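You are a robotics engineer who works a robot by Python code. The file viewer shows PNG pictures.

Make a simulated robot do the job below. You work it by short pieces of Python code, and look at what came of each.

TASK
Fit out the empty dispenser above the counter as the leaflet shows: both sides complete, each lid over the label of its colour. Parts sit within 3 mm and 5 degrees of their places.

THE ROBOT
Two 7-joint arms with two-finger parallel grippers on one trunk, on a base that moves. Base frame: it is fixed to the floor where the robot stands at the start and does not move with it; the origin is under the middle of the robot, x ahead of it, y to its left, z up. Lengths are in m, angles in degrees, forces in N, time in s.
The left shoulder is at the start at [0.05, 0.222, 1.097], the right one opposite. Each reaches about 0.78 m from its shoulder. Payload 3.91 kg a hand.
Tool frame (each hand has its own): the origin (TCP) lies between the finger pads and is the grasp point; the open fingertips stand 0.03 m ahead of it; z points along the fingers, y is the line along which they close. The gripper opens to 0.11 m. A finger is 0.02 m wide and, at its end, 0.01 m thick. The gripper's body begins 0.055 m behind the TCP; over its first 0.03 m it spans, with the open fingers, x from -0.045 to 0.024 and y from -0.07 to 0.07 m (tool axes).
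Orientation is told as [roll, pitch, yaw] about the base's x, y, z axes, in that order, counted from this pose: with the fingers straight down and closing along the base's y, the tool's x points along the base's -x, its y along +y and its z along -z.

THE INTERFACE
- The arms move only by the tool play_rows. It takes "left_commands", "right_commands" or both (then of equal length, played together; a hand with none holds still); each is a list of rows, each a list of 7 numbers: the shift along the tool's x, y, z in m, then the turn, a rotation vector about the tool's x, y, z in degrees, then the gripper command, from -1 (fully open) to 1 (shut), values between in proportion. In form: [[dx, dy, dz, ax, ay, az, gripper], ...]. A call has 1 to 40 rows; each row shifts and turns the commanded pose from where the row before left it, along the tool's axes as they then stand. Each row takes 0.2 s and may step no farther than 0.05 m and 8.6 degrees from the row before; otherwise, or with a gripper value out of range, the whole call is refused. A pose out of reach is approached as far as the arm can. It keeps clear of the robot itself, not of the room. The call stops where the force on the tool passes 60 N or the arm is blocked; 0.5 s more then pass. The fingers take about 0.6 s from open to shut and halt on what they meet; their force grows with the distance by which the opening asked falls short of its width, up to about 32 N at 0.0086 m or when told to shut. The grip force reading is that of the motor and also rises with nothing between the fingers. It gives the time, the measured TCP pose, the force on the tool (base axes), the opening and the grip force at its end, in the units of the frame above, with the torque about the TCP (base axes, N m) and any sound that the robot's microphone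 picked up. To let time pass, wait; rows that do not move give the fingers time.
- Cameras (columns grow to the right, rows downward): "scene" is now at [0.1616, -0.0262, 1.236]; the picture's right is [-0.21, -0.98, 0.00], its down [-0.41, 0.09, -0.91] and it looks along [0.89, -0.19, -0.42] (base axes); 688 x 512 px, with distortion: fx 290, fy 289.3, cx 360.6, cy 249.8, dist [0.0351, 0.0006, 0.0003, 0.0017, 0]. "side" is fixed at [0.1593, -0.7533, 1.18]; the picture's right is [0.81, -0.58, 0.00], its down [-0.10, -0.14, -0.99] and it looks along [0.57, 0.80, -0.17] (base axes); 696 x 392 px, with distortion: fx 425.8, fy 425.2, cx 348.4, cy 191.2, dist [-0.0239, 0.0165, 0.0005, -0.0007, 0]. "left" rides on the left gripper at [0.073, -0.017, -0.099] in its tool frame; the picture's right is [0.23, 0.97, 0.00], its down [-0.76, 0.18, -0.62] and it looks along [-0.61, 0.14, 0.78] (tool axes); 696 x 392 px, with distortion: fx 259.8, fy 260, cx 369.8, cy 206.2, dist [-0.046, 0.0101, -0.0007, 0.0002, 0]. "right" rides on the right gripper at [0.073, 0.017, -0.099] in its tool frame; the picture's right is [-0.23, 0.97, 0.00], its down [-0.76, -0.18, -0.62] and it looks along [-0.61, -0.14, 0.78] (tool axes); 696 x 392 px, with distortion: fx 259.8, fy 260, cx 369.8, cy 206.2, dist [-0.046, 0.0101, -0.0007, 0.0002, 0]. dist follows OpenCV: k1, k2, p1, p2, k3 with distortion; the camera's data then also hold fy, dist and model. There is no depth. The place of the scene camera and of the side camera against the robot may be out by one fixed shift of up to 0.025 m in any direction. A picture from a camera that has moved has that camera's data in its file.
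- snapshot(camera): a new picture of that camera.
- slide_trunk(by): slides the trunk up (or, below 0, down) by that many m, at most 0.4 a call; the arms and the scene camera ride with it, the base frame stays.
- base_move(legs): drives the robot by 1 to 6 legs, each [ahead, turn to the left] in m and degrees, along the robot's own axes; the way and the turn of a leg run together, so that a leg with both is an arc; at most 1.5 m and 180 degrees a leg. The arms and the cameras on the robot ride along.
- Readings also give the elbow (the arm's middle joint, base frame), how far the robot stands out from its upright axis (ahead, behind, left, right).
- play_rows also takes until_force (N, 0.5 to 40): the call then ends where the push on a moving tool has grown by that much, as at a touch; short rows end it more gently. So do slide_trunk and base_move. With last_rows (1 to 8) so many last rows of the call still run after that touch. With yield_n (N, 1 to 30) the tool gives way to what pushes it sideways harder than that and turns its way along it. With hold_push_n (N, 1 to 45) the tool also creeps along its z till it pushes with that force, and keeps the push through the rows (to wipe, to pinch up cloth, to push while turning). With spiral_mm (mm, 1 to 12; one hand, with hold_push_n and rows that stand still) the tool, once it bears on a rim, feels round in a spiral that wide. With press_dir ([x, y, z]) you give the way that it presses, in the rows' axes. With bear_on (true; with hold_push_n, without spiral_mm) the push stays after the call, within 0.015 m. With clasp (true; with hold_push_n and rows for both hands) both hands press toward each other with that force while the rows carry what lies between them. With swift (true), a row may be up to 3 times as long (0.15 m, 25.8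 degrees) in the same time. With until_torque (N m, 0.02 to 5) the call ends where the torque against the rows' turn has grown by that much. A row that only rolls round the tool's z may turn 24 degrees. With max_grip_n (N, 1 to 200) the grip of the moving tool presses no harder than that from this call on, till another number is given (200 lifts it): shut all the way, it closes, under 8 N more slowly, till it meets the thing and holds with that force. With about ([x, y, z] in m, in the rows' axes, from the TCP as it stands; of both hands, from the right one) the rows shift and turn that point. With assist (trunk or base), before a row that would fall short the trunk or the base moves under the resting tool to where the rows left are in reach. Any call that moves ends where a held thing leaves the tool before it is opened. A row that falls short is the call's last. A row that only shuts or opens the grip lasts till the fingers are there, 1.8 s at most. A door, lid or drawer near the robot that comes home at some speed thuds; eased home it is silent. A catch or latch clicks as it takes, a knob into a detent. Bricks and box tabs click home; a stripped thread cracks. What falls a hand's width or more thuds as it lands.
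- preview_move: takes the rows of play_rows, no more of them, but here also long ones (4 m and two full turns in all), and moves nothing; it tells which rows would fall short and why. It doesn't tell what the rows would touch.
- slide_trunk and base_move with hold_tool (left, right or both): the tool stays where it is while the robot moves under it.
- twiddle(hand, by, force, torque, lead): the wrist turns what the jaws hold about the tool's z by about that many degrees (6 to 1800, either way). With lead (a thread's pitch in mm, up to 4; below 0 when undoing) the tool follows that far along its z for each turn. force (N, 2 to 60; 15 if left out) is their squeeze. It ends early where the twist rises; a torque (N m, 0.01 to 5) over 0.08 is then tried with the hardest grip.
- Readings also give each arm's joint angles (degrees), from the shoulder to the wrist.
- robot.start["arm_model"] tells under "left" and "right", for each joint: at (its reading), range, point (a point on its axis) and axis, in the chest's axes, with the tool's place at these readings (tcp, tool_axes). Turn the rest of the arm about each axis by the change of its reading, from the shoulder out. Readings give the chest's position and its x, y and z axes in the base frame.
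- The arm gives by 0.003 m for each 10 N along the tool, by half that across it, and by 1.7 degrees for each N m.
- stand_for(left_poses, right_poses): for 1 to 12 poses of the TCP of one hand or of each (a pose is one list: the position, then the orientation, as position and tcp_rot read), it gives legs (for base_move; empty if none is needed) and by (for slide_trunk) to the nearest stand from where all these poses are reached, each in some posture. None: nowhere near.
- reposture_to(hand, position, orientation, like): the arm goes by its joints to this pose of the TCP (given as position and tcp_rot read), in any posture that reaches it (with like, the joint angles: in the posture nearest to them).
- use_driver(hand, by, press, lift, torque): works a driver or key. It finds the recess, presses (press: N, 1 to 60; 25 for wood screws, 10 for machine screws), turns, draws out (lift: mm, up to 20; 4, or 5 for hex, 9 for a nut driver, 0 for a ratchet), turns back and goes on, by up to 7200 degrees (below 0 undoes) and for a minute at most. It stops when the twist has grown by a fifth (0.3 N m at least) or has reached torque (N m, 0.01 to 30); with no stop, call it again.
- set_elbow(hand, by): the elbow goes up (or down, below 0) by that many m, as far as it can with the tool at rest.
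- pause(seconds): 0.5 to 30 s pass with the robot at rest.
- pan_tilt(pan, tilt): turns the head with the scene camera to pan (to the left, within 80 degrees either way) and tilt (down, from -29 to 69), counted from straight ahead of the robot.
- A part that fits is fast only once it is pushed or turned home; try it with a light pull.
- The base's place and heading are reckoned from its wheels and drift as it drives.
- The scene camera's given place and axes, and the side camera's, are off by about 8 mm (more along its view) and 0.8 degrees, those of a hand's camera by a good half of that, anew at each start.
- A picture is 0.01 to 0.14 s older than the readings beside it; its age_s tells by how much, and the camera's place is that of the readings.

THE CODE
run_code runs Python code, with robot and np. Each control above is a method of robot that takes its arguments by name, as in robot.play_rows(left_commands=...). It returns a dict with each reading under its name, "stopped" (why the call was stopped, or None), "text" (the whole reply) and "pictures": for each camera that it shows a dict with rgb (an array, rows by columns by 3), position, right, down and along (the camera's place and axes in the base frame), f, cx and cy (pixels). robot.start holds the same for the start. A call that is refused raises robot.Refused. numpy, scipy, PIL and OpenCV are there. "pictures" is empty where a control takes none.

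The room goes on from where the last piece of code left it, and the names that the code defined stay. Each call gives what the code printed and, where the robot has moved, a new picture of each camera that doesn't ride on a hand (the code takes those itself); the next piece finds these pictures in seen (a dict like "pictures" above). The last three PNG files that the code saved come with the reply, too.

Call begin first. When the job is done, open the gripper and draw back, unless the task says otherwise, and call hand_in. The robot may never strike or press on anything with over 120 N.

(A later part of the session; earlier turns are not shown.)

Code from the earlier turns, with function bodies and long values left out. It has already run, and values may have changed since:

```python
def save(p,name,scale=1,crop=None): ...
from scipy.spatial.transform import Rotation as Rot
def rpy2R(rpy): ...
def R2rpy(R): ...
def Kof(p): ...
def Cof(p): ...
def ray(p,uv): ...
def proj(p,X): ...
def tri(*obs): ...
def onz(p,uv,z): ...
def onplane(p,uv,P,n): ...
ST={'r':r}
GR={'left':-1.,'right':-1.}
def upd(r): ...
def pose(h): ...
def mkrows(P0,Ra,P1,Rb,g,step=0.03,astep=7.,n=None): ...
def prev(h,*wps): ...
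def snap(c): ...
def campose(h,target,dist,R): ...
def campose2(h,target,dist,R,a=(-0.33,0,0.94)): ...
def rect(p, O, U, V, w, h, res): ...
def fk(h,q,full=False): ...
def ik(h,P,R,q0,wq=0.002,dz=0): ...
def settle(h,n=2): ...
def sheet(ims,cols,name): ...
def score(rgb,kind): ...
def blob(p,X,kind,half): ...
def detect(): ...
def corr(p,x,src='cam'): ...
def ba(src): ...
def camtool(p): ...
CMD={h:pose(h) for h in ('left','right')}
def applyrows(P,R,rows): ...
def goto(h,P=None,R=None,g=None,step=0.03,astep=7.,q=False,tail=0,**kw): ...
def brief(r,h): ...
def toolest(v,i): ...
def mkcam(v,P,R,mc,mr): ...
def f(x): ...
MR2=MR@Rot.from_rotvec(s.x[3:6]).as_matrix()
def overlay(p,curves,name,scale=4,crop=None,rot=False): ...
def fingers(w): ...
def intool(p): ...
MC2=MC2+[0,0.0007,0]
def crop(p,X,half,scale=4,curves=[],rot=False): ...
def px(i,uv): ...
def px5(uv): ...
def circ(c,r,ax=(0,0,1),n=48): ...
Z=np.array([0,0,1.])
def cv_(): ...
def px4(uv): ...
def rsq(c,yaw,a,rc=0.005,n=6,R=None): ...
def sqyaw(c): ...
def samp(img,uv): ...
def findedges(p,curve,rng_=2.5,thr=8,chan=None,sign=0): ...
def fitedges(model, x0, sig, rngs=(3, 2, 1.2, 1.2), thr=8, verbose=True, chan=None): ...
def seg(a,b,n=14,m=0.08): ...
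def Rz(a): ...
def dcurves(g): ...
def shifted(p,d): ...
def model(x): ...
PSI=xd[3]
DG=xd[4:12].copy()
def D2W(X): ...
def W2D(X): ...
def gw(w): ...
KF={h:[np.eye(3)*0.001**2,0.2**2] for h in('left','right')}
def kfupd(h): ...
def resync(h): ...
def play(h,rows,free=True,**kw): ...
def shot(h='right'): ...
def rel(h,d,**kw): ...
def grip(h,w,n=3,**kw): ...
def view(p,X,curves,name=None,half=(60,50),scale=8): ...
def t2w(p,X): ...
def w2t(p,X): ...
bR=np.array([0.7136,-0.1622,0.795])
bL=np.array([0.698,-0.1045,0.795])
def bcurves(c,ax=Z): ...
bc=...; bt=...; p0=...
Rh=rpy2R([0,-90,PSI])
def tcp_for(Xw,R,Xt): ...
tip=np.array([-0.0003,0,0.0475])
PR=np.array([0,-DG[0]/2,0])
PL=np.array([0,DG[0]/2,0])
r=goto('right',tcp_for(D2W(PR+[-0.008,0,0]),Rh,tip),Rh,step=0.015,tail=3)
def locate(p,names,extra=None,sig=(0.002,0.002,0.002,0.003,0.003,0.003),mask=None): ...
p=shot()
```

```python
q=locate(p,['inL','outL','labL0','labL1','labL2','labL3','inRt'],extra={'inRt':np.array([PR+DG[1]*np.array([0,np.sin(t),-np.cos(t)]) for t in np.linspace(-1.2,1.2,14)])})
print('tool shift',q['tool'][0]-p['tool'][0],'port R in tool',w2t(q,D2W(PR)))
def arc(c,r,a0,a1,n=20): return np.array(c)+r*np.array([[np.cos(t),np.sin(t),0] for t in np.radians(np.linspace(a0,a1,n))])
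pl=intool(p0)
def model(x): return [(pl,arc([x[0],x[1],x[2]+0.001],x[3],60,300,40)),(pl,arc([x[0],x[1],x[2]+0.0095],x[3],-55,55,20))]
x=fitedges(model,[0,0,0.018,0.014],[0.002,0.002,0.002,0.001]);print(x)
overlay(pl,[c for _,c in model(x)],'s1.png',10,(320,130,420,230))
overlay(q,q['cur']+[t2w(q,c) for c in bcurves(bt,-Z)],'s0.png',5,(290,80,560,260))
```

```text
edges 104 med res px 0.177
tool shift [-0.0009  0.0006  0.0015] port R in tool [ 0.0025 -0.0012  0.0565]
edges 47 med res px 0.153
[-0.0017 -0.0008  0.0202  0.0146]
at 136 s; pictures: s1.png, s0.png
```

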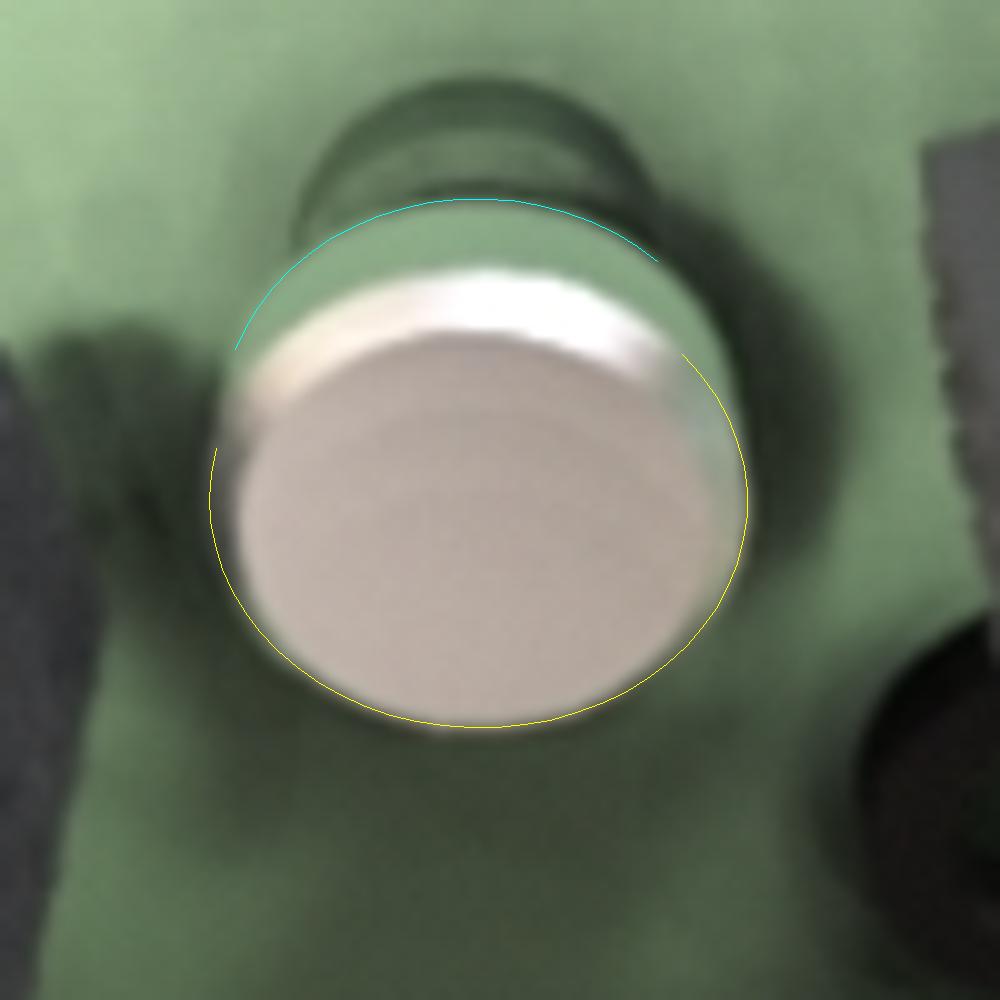

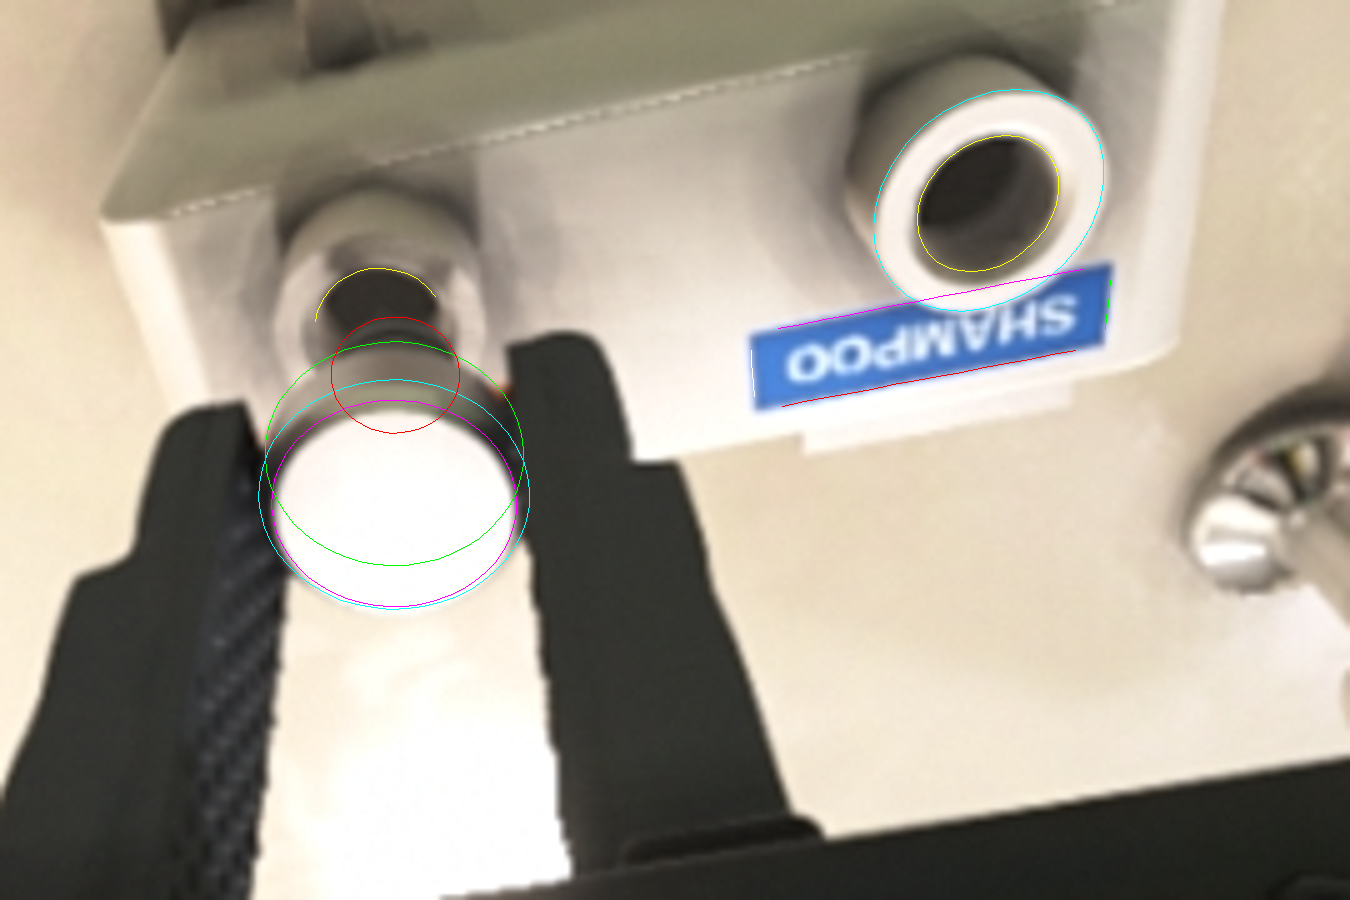

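```python
def tmove(d,step=0.002,h='right',tail=0,**kw):
    P,R=CMD[h];return goto(h,P+R@np.array(d),step=step,tail=tail,**kw)
EX={'inRt':np.array([PR+DG[1]*np.array([0,np.sin(t),-np.cos(t)]) for t in np.linspace(-1.0,1.0,12)]),'inLt':np.array([PL+DG[1]*np.array([0,np.sin(t),-np.cos(t)]) for t in np.linspace(-1.0,1.0,12)])}
tmove([0.0028,-0.001,0.003],tail=3)
p=shot();q=locate(p,['inL','outL','labL0','labL1','labL2','labL3','inRt'],extra=EX)
print('tool shift',q['tool'][0]-p['tool'][0],'port R in tool',w2t(q,D2W(PR)))
overlay(q,q['cur']+[t2w(q,c) for c in bcurves(bt,-Z)],'s0.png',5,(290,80,560,260))
```

```text
right pos [0.7336, -0.2765, 0.9415] rot [-39.1, -89.9, 43.6] F [-0.8, -0.4, -0.5] T [-0.01, 0.02, 0.02] w 0.0273 gf 32.2 stop None t 137.5
edges 104 med res px 0.181
tool shift [-0.0005 -0.0001  0.0015] port R in tool [-0.0012  0.0007  0.0535]
at 138 s; pictures: scene, side, s0.png
```

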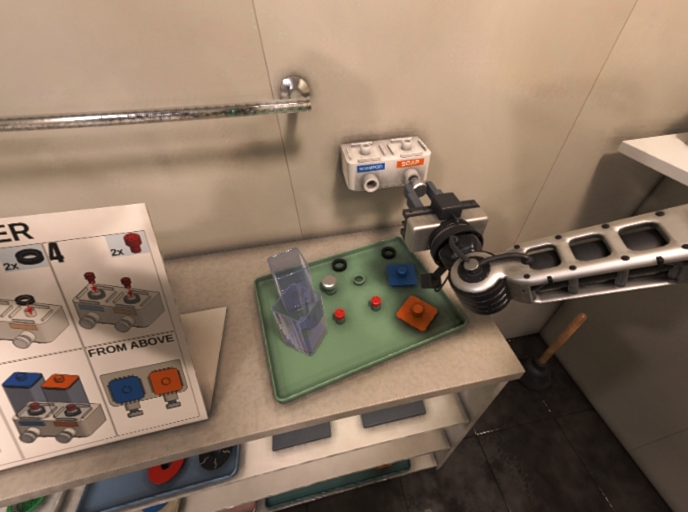

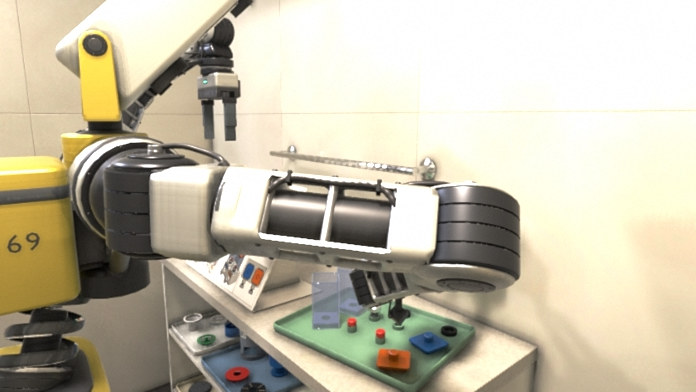

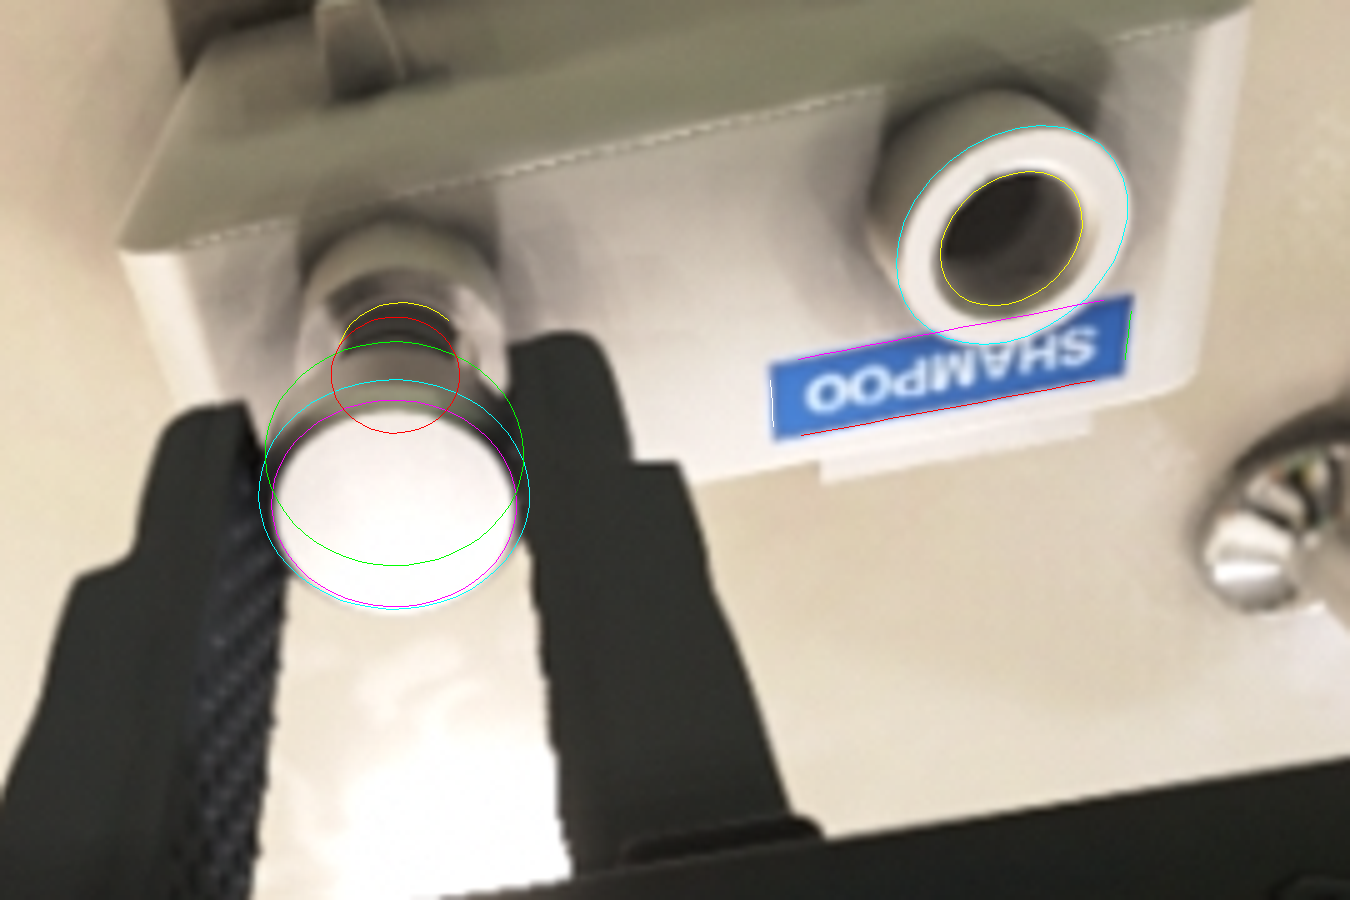

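```python
tmove([-0.0005,0.0006,0.002],tail=2)
def look_port(side,show=None):
    o='L' if side=='R' else 'R'
    p=shot();q=locate(p,['in'+o,'out'+o]+['lab%s%d'%(o,j) for j in range(4)],extra=EX)
    d=w2t(q,D2W(PR if side=='R' else PL));print('port in tool',d,'tool shift',q['tool'][0]-p['tool'][0])
    if show: overlay(q,q['cur']+[t2w(q,c) for c in bcurves(bt,-Z)],show,5,(290,80,560,260) if side=='R' else (200,100,470,280))
    return d
look_port('R')
r=tmove([0,0,0.020],step=0.001,until_force=6)
look_port('R','s0.png')
```

```text
right pos [0.7355, -0.2754, 0.9422] rot [-44.1, -90.0, 48.7] F [0.3, 0.0, 0.4] T [-0.03, 0.0, -0.03] w 0.0273 gf 32.2 stop None t 138.4
edges 87 med res px 0.133
port in tool [-0.0011 -0.0003  0.0513] tool shift [-0.0003  0.0001  0.0008]
right pos [0.7506, -0.2739, 0.9431] rot [-99.6, -89.9, 104.3] F [-2.8, 1.3, 3.2] T [-0.01, -0.01, 0.03] w 0.0273 gf 31.9 stop stopped in row 20 (right hand): the force on the tool changed by as much as was asked; the commanded pose now lies on the row's line, as far along as the tool got t 142.9
   > heard: snap
   > stopped in row 20 (right hand): the force on the tool changed by as much as was asked; the commanded pose now lies on the row's line, as far along as the tool got
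edges 80 med res px 0.238
port in tool [-0.0002  0.001   0.0355] tool shift [ 0.0004 -0.0011  0.0008]
at 143 s; pictures: scene, side, s0.png
```

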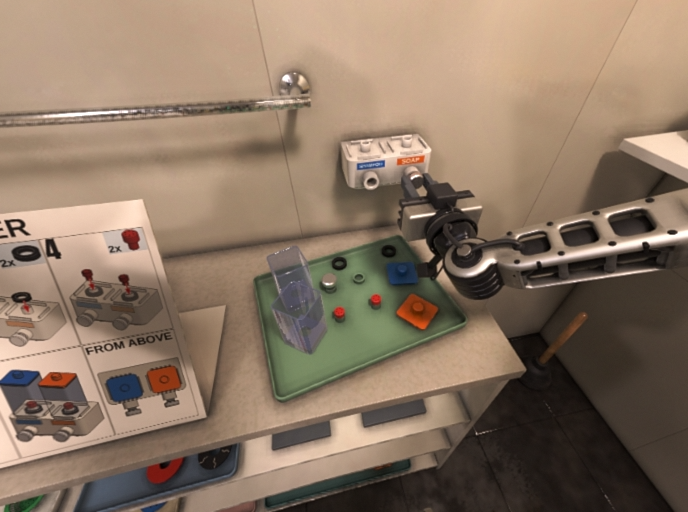

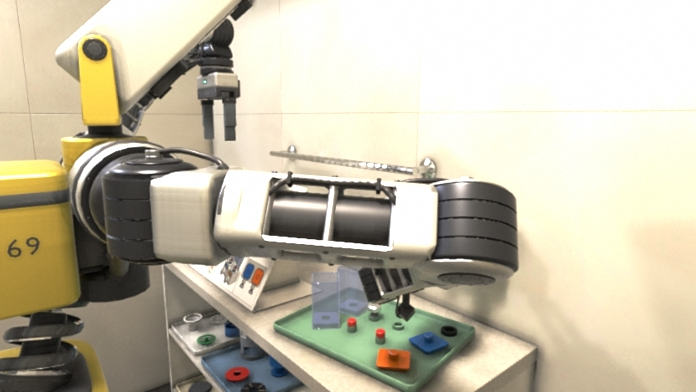

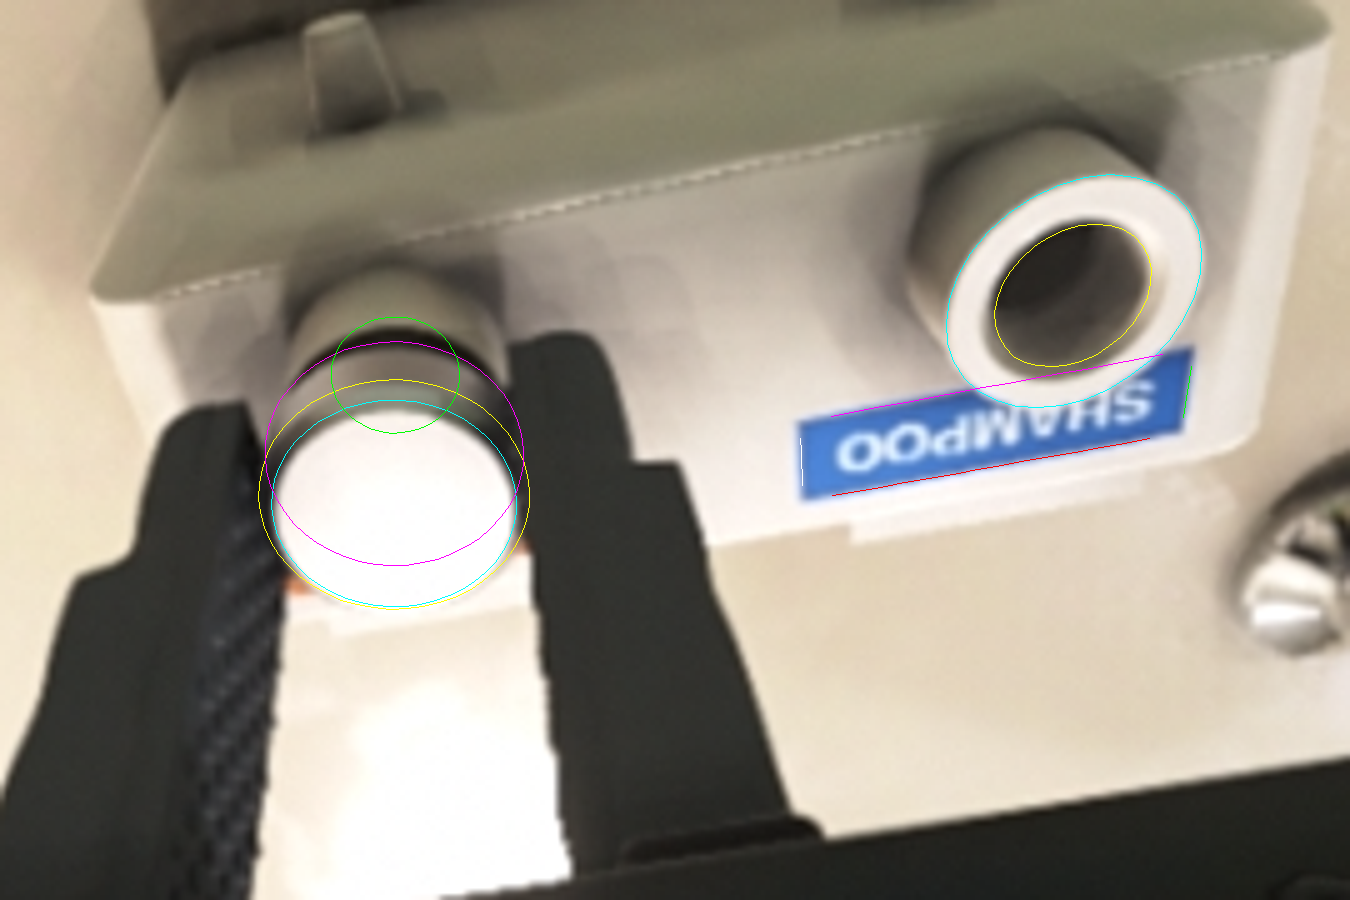

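```python
r=tmove([0,0,0.004],step=0.0005,until_force=8)
r=upd(robot.pause(seconds=0.5));brief(r,'right');look_port('R')
r=tmove([0,0,-0.002],step=0.0005,tail=3,free=False);look_port('R')
```

```text
right pos [0.7504, -0.2738, 0.9432] rot [-107.6, -89.9, 112.3] F [-2.7, 0.7, 2.2] T [-0.01, -0.01, -0.01] w 0.0273 gf 32.3 stop stopped in row 9 (right hand): the force on the tool changed by as much as was asked; the commanded pose now lies on the row's line, as far along as the tool got t 145.3
   > stopped in row 9 (right hand): the force on the tool changed by as much as was asked; the commanded pose now lies on the row's line, as far along as the tool got
right pos [0.7504, -0.2738, 0.9432] rot [-107.9, -89.9, 112.6] F [-3.0, 0.2, 3.3] T [0.0, -0.03, 0.02] w 0.0273 gf 31.8 stop None t 145.9
edges 86 med res px 0.28
port in tool [-0.0003  0.0008  0.0359] tool shift [ 0.0002 -0.0009  0.0007]
right pos [0.7504, -0.2739, 0.9432] rot [-105.5, -89.8, 110.0] F [3.2, 1.4, 1.4] T [0.0, -0.02, 0.04] w 0.0273 gf 31.9 stop None t 147.5
edges 80 med res px 0.124
port in tool [-0.0002  0.0007  0.0356] tool shift [ 0.0015 -0.0007  0.0006]
at 148 s; pictures: scene, side
```

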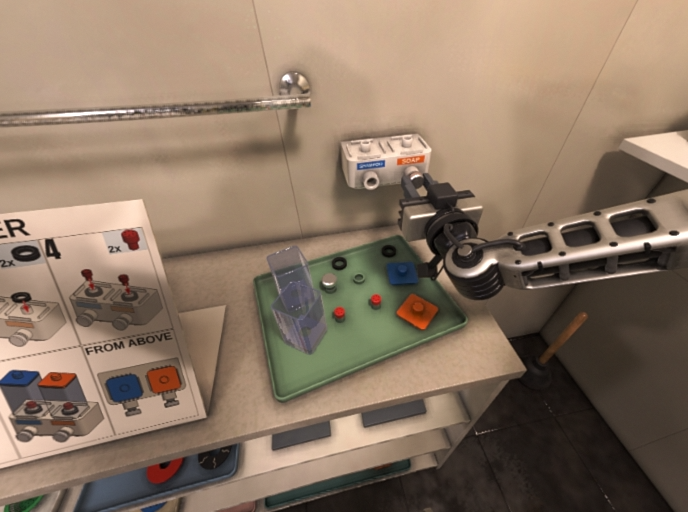

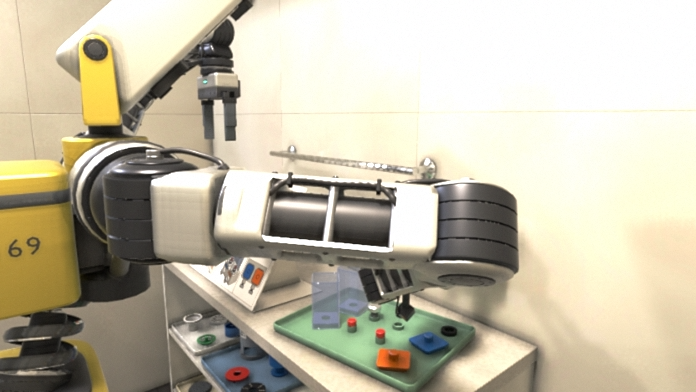

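```python
tmove([0,0,0.001],free=False,q=True)
grip('right',0.046,3);resync('right')
tmove([0,0,-0.06],step=0.015,q=True)
goto('right',[0.67,-0.25,0.944],Rh,tail=2)
p=shot();overlay(p,[circ(D2W(PR+[-0.0178,0,0]),0.013,Rz(PSI)[:,0])],'s1.png',5,(290,80,530,240))
wp=[([0.66,-0.2,0.92],[0,-15,PSI]),([0.68,-0.135,0.92],[0,0,-66]),(bL+[0,0,0.05],[0,0,-66])]
prev('right',*wp)
goto('right',*wp[0],q=True);goto('right',*wp[1],q=True);r=goto('right',*wp[2],step=0.01,tail=3,until_force=5);print(r['right_joint angles'])
p=shot();view(p,bL,bcurves(bL),'s0.png',(80,65))
```

```text
right pos [0.7515, -0.276, 0.942] rot [-105.9, -90.0, 110.5] F [-0.2, -0.2, -0.5] T [0.02, -0.02, 0.0] w 0.0463 gf 0.0 stop None t 149.0
right pos [0.6694, -0.2484, 0.9448] rot [98.9, -89.7, -94.2] F [-1.1, 0.0, 0.1] T [-0.03, -0.01, 0.01] w 0.0463 gf 0.0 stop None t 151.1
every row is in reach
right pos [0.699, -0.1041, 0.8443] rot [-0.1, 0.0, -66.0] F [0.1, -0.1, -0.6] T [-0.02, -0.01, 0.04] w 0.0463 gf 0.1 stop None t 160.5
[89.3, 9.5, -103.1, 68.6, 94.3, -77.6, 126.6]
at 161 s; pictures: scene, side, s1.png, s0.png
```

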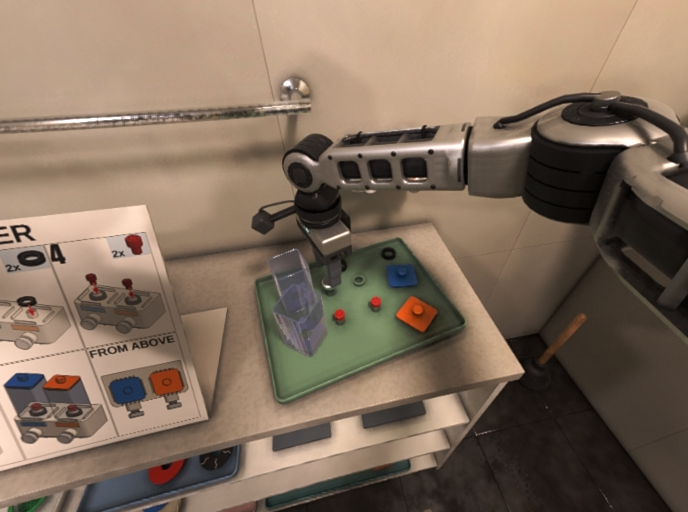

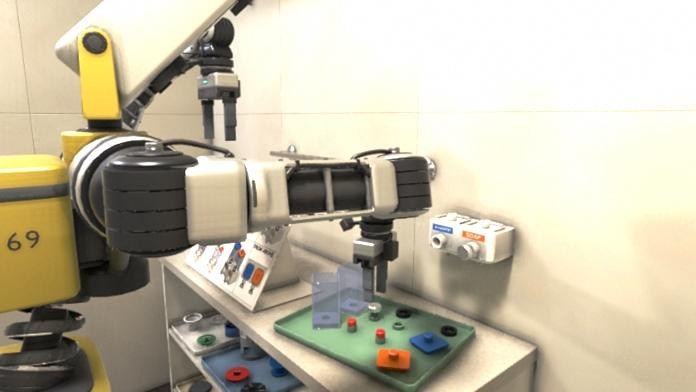

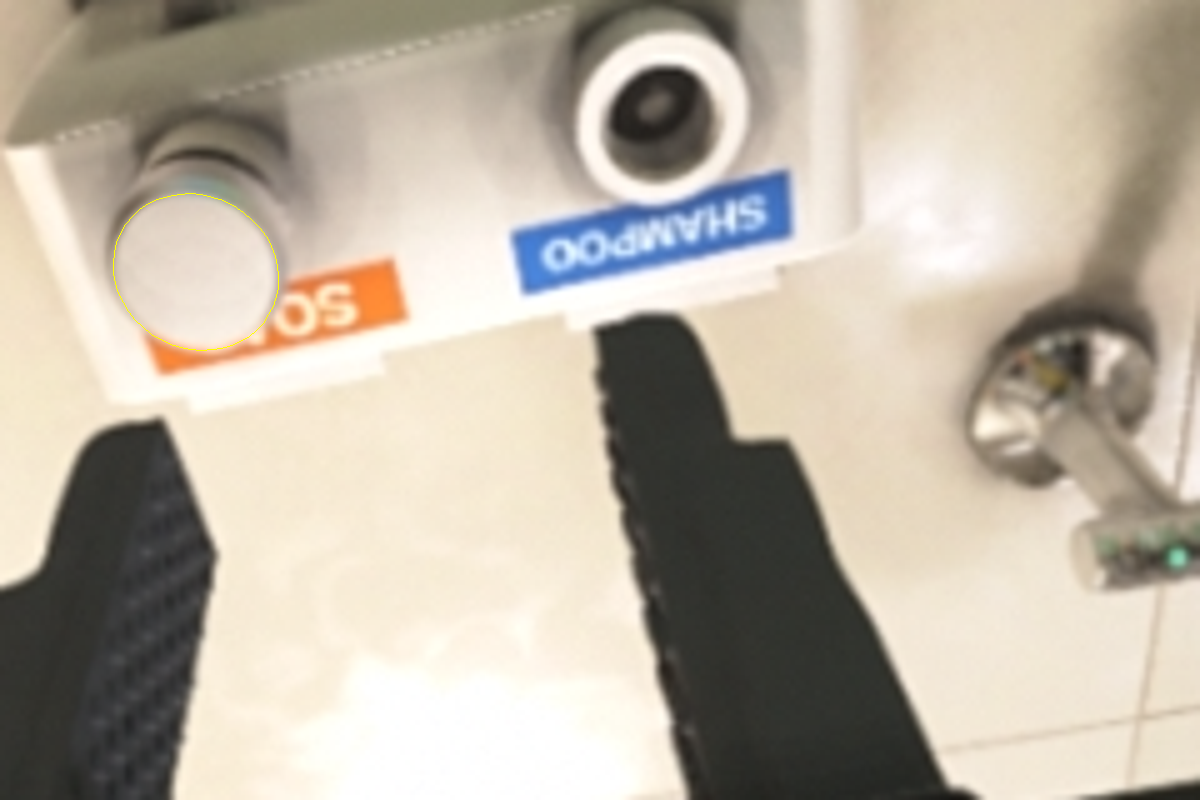

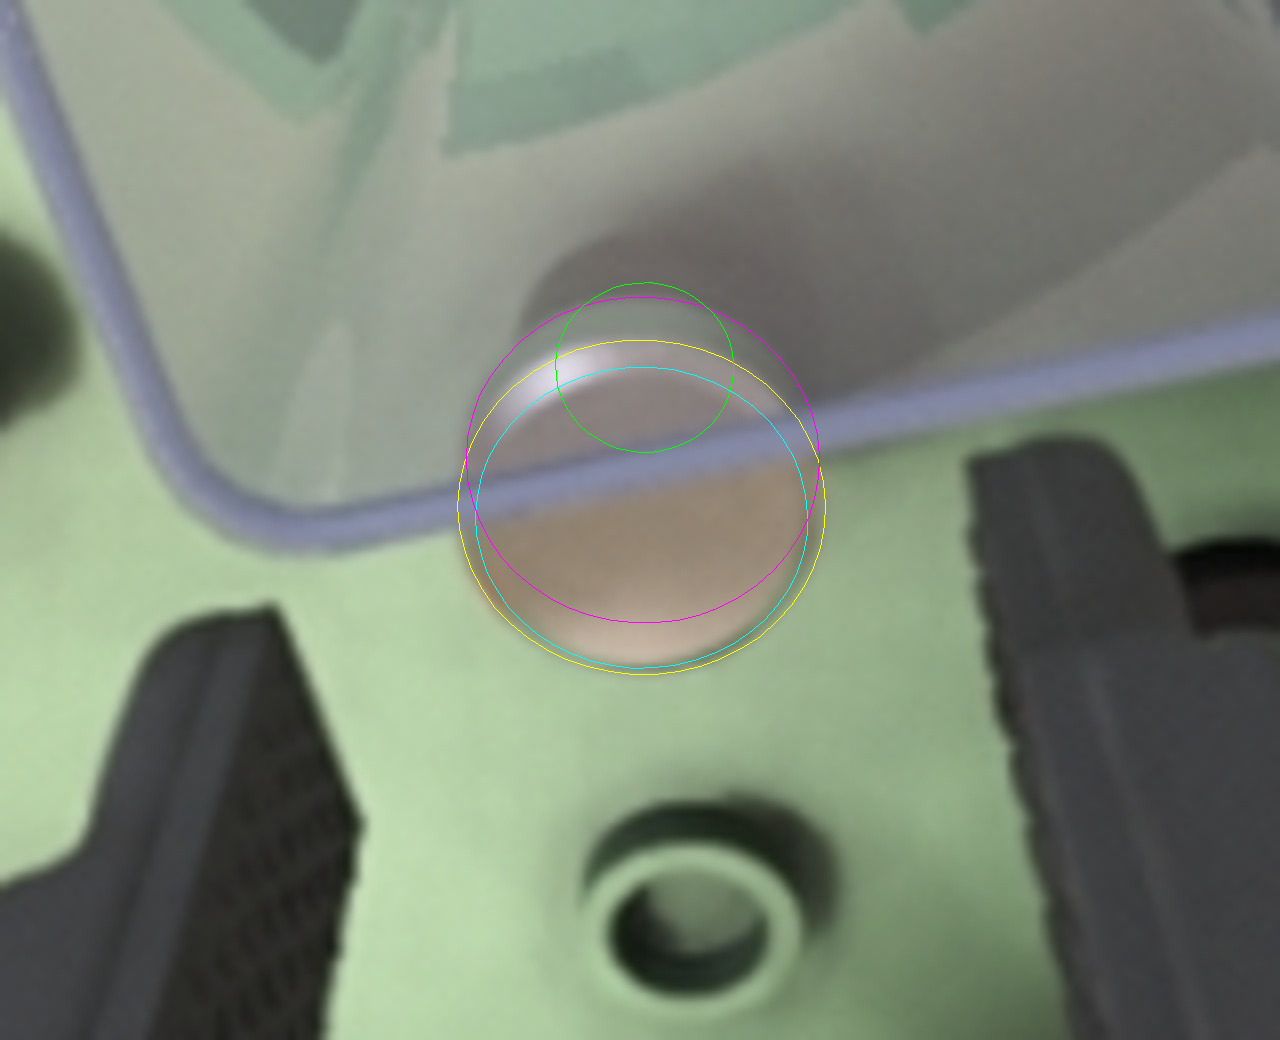

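```python
r=goto('right',[bL[0],bL[1]-0.0003,0.8135],step=0.005,until_force=3)
if not r['stopped']:
    p0=shot()
    grip('right',0.034,2);grip('right',0.0,4)
    p1=shot()
    r=rel('right',[0,0,0.03],step=0.005,q=True)
    r=goto('right',[0.68,-0.135,0.92],step=0.015,tail=2)
    p=shot()
    sheet([view(q,t2w(q,bt),bc(q),None,(50,50),5) for q in(p0,p1,p)],3,'s0.png')
```

```text
right pos [0.6975, -0.1039, 0.8124] rot [-0.1, 0.0, -66.0] F [-0.4, 0.9, 0.6] T [-0.03, 0.03, 0.0] w 0.0463 gf 0.1 stop None t 162.3
right pos [0.6975, -0.104, 0.8123] rot [-0.1, 0.0, -66.0] F [-0.2, -0.2, 0.3] T [-0.01, -0.01, 0.02] w 0.0344 gf 0.1 stop None t 163.1
right pos [0.6974, -0.104, 0.8123] rot [-0.1, 0.0, -66.0] F [0.6, 0.0, -0.3] T [-0.03, 0.0, 0.03] w 0.0274 gf 31.8 stop None t 164.3
right pos [0.68, -0.1353, 0.9194] rot [-0.1, 0.0, -66.1] F [-0.5, -0.1, -0.5] T [0.02, -0.03, 0.01] w 0.0274 gf 31.3 stop None t 167.7
at 168 s; pictures: scene, side, s0.png
```

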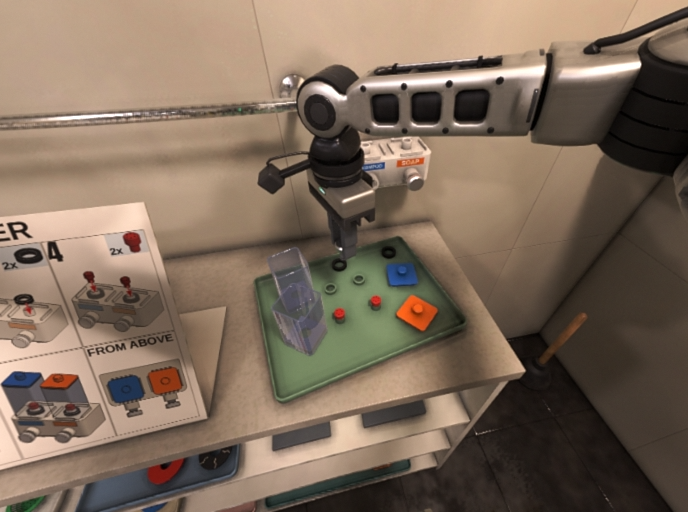

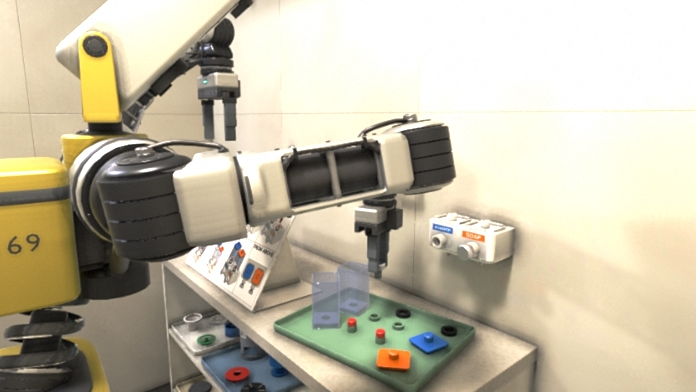

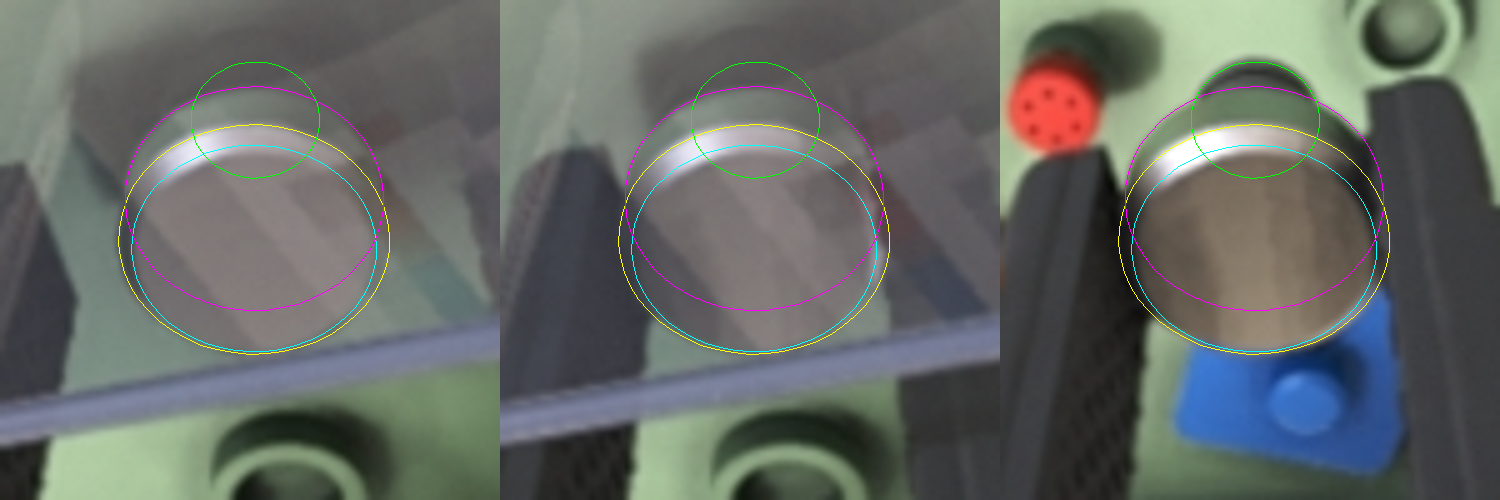

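```python
goto('right',[0.66,-0.2,0.92],[0,-15,PSI],q=True)
goto('right',[0.67,-0.205,0.944],Rh,q=True)
tip=np.array([0.0003,0,0.0475])
r=goto('right',tcp_for(D2W(PL+[-0.022,0,0]),Rh,tip)+[0,0,-0.001],Rh,step=0.015,tail=3)
def yz(c,r,a0,a1,n): return np.array([np.array(c)+r*np.array([0,np.sin(t),-np.cos(t)]) for t in np.radians(np.linspace(a0,a1,n))])
EX['outLt']=yz(PL,DG[2],-70,70,16);EX['inLt']=yz(PL,DG[1],-70,70,16)
p=shot()
overlay(p,[D2W(c) for c in dcurves(DG).values()]+[t2w(p,c) for c in bcurves(bt,-Z)],'s0.png',5,(200,80,470,260))
```

```text
right pos [0.7132, -0.2007, 0.9411] rot [-33.2, -89.8, 37.8] F [-0.1, 0.4, 0.3] T [0.0, -0.03, 0.01] w 0.0274 gf 31.5 stop None t 174.2
at 174 s; pictures: scene, side, s0.png
```

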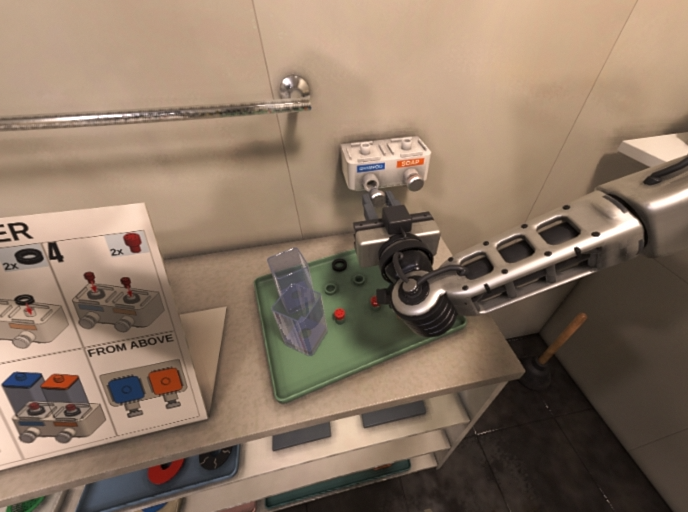

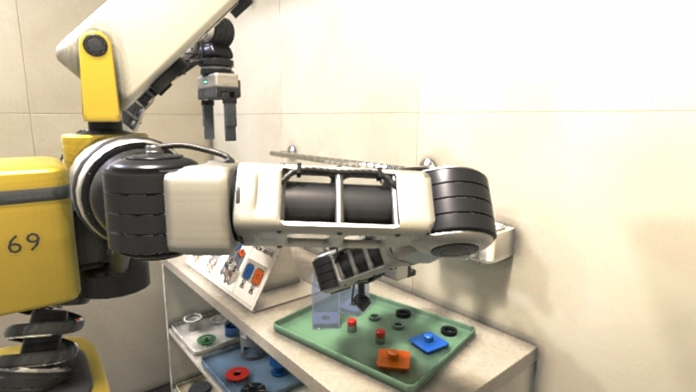

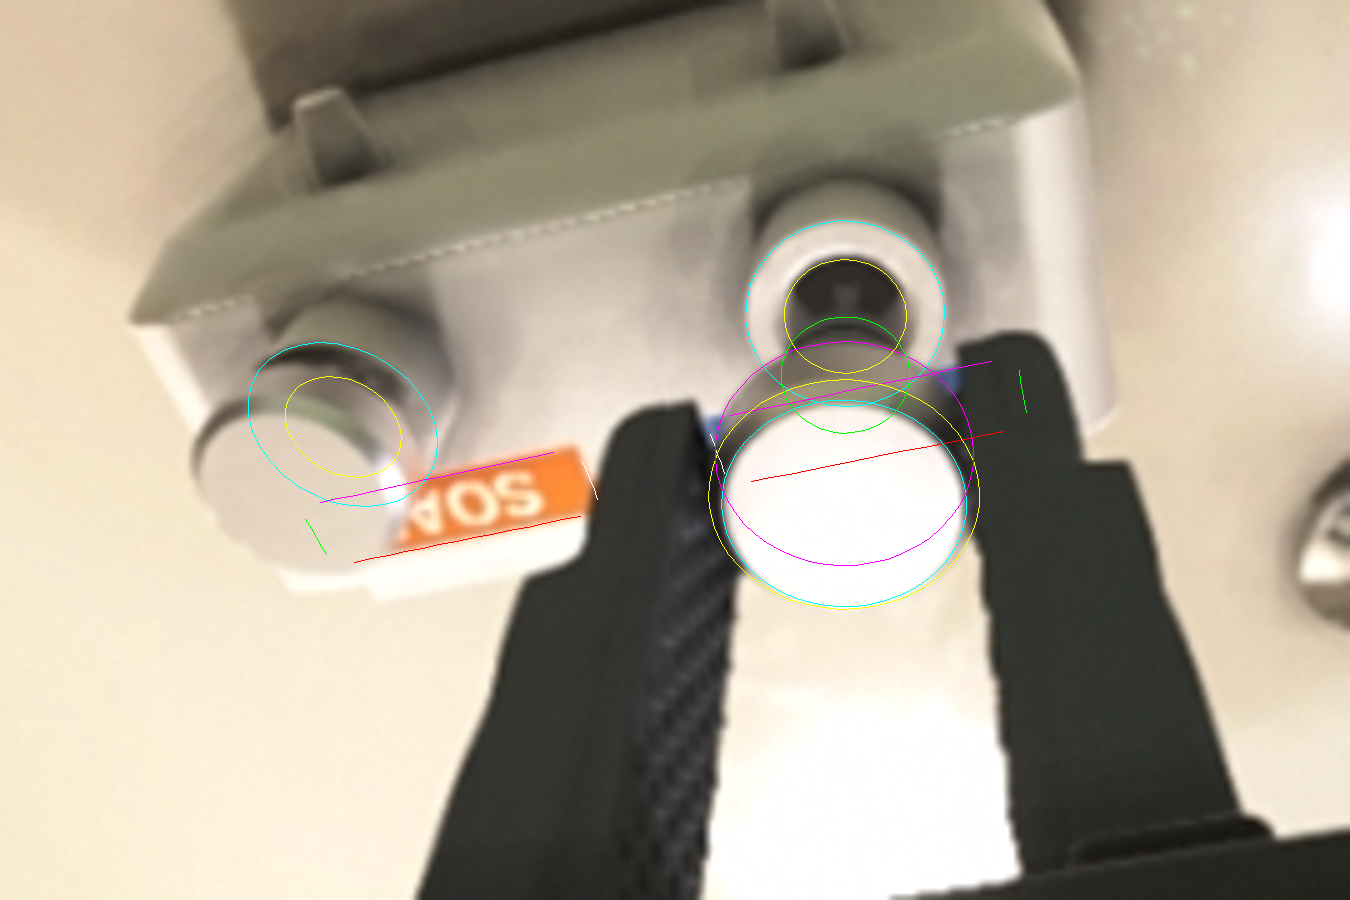

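```python
_,_,_,lx,ly0,ly1,lz0,lz1=DG
EX['r0']=seg([lx,-ly0,lz0],[lx,-0.035,lz0],8);EX['r2']=seg([lx,-ly0-0.006,lz1],[lx,-0.04,lz1],8)
def look_L(show=None,p=None):
    p=p or shot();q=locate(p,['inLt','outLt','r0','r2'],extra=EX,sig=(0.001,0.002,0.002,0.002,0.002,0.002))
    d=w2t(q,D2W(PL));print('port in tool',d,'shift',q['tool'][0]-p['tool'][0])
    if show: overlay(q,q['cur']+[t2w(q,c) for c in bcurves(bt,-Z)],show,5,(200,80,470,260))
    return d
d=look_L(p=p)
tmove([d[0]-0.0002,d[1]-0.0001,0.012],tail=3)
d=look_L('s0.png')
tmove([0.7*(d[0]-0.0002),0.7*(d[1]-0.0001),0.004],tail=3)
d=look_L('s1.png')
if np.hypot(d[0],d[1])<0.0012:
    r=tmove([0,0,0.024],step=0.001,until_force=7)
    p=shot();print(w2t(p,D2W(PL)));overlay(p,[t2w(p,c) for c in bcurves(bt,-Z)],'s2.png',5,(200,80,470,260))
```

```text
edges 48 med res px 0.27
port in tool [-0.0017 -0.0002  0.0694] shift [-0.0007 -0.0002 -0.    ]
right pos [0.7234, -0.2004, 0.9457] rot [-33.4, -89.8, 38.1] F [0.6, 0.4, 0.2] T [-0.02, 0.01, -0.01] w 0.0274 gf 31.7 stop None t 176.3
edges 45 med res px 0.334
port in tool [0.0008 0.0002 0.0582] shift [-0.0011 -0.0003  0.0001]
right pos [0.7278, -0.2004, 0.945] rot [-37.2, -89.8, 41.7] F [0.0, -1.1, 0.3] T [-0.02, 0.0, 0.0] w 0.0274 gf 32.1 stop None t 177.6
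edges 38 med res px 0.145
port in tool [0.0015 0.0014 0.0534] shift [-0.0003 -0.0014  0.0009]
at 178 s; pictures: scene, side, s0.png, s1.png
```

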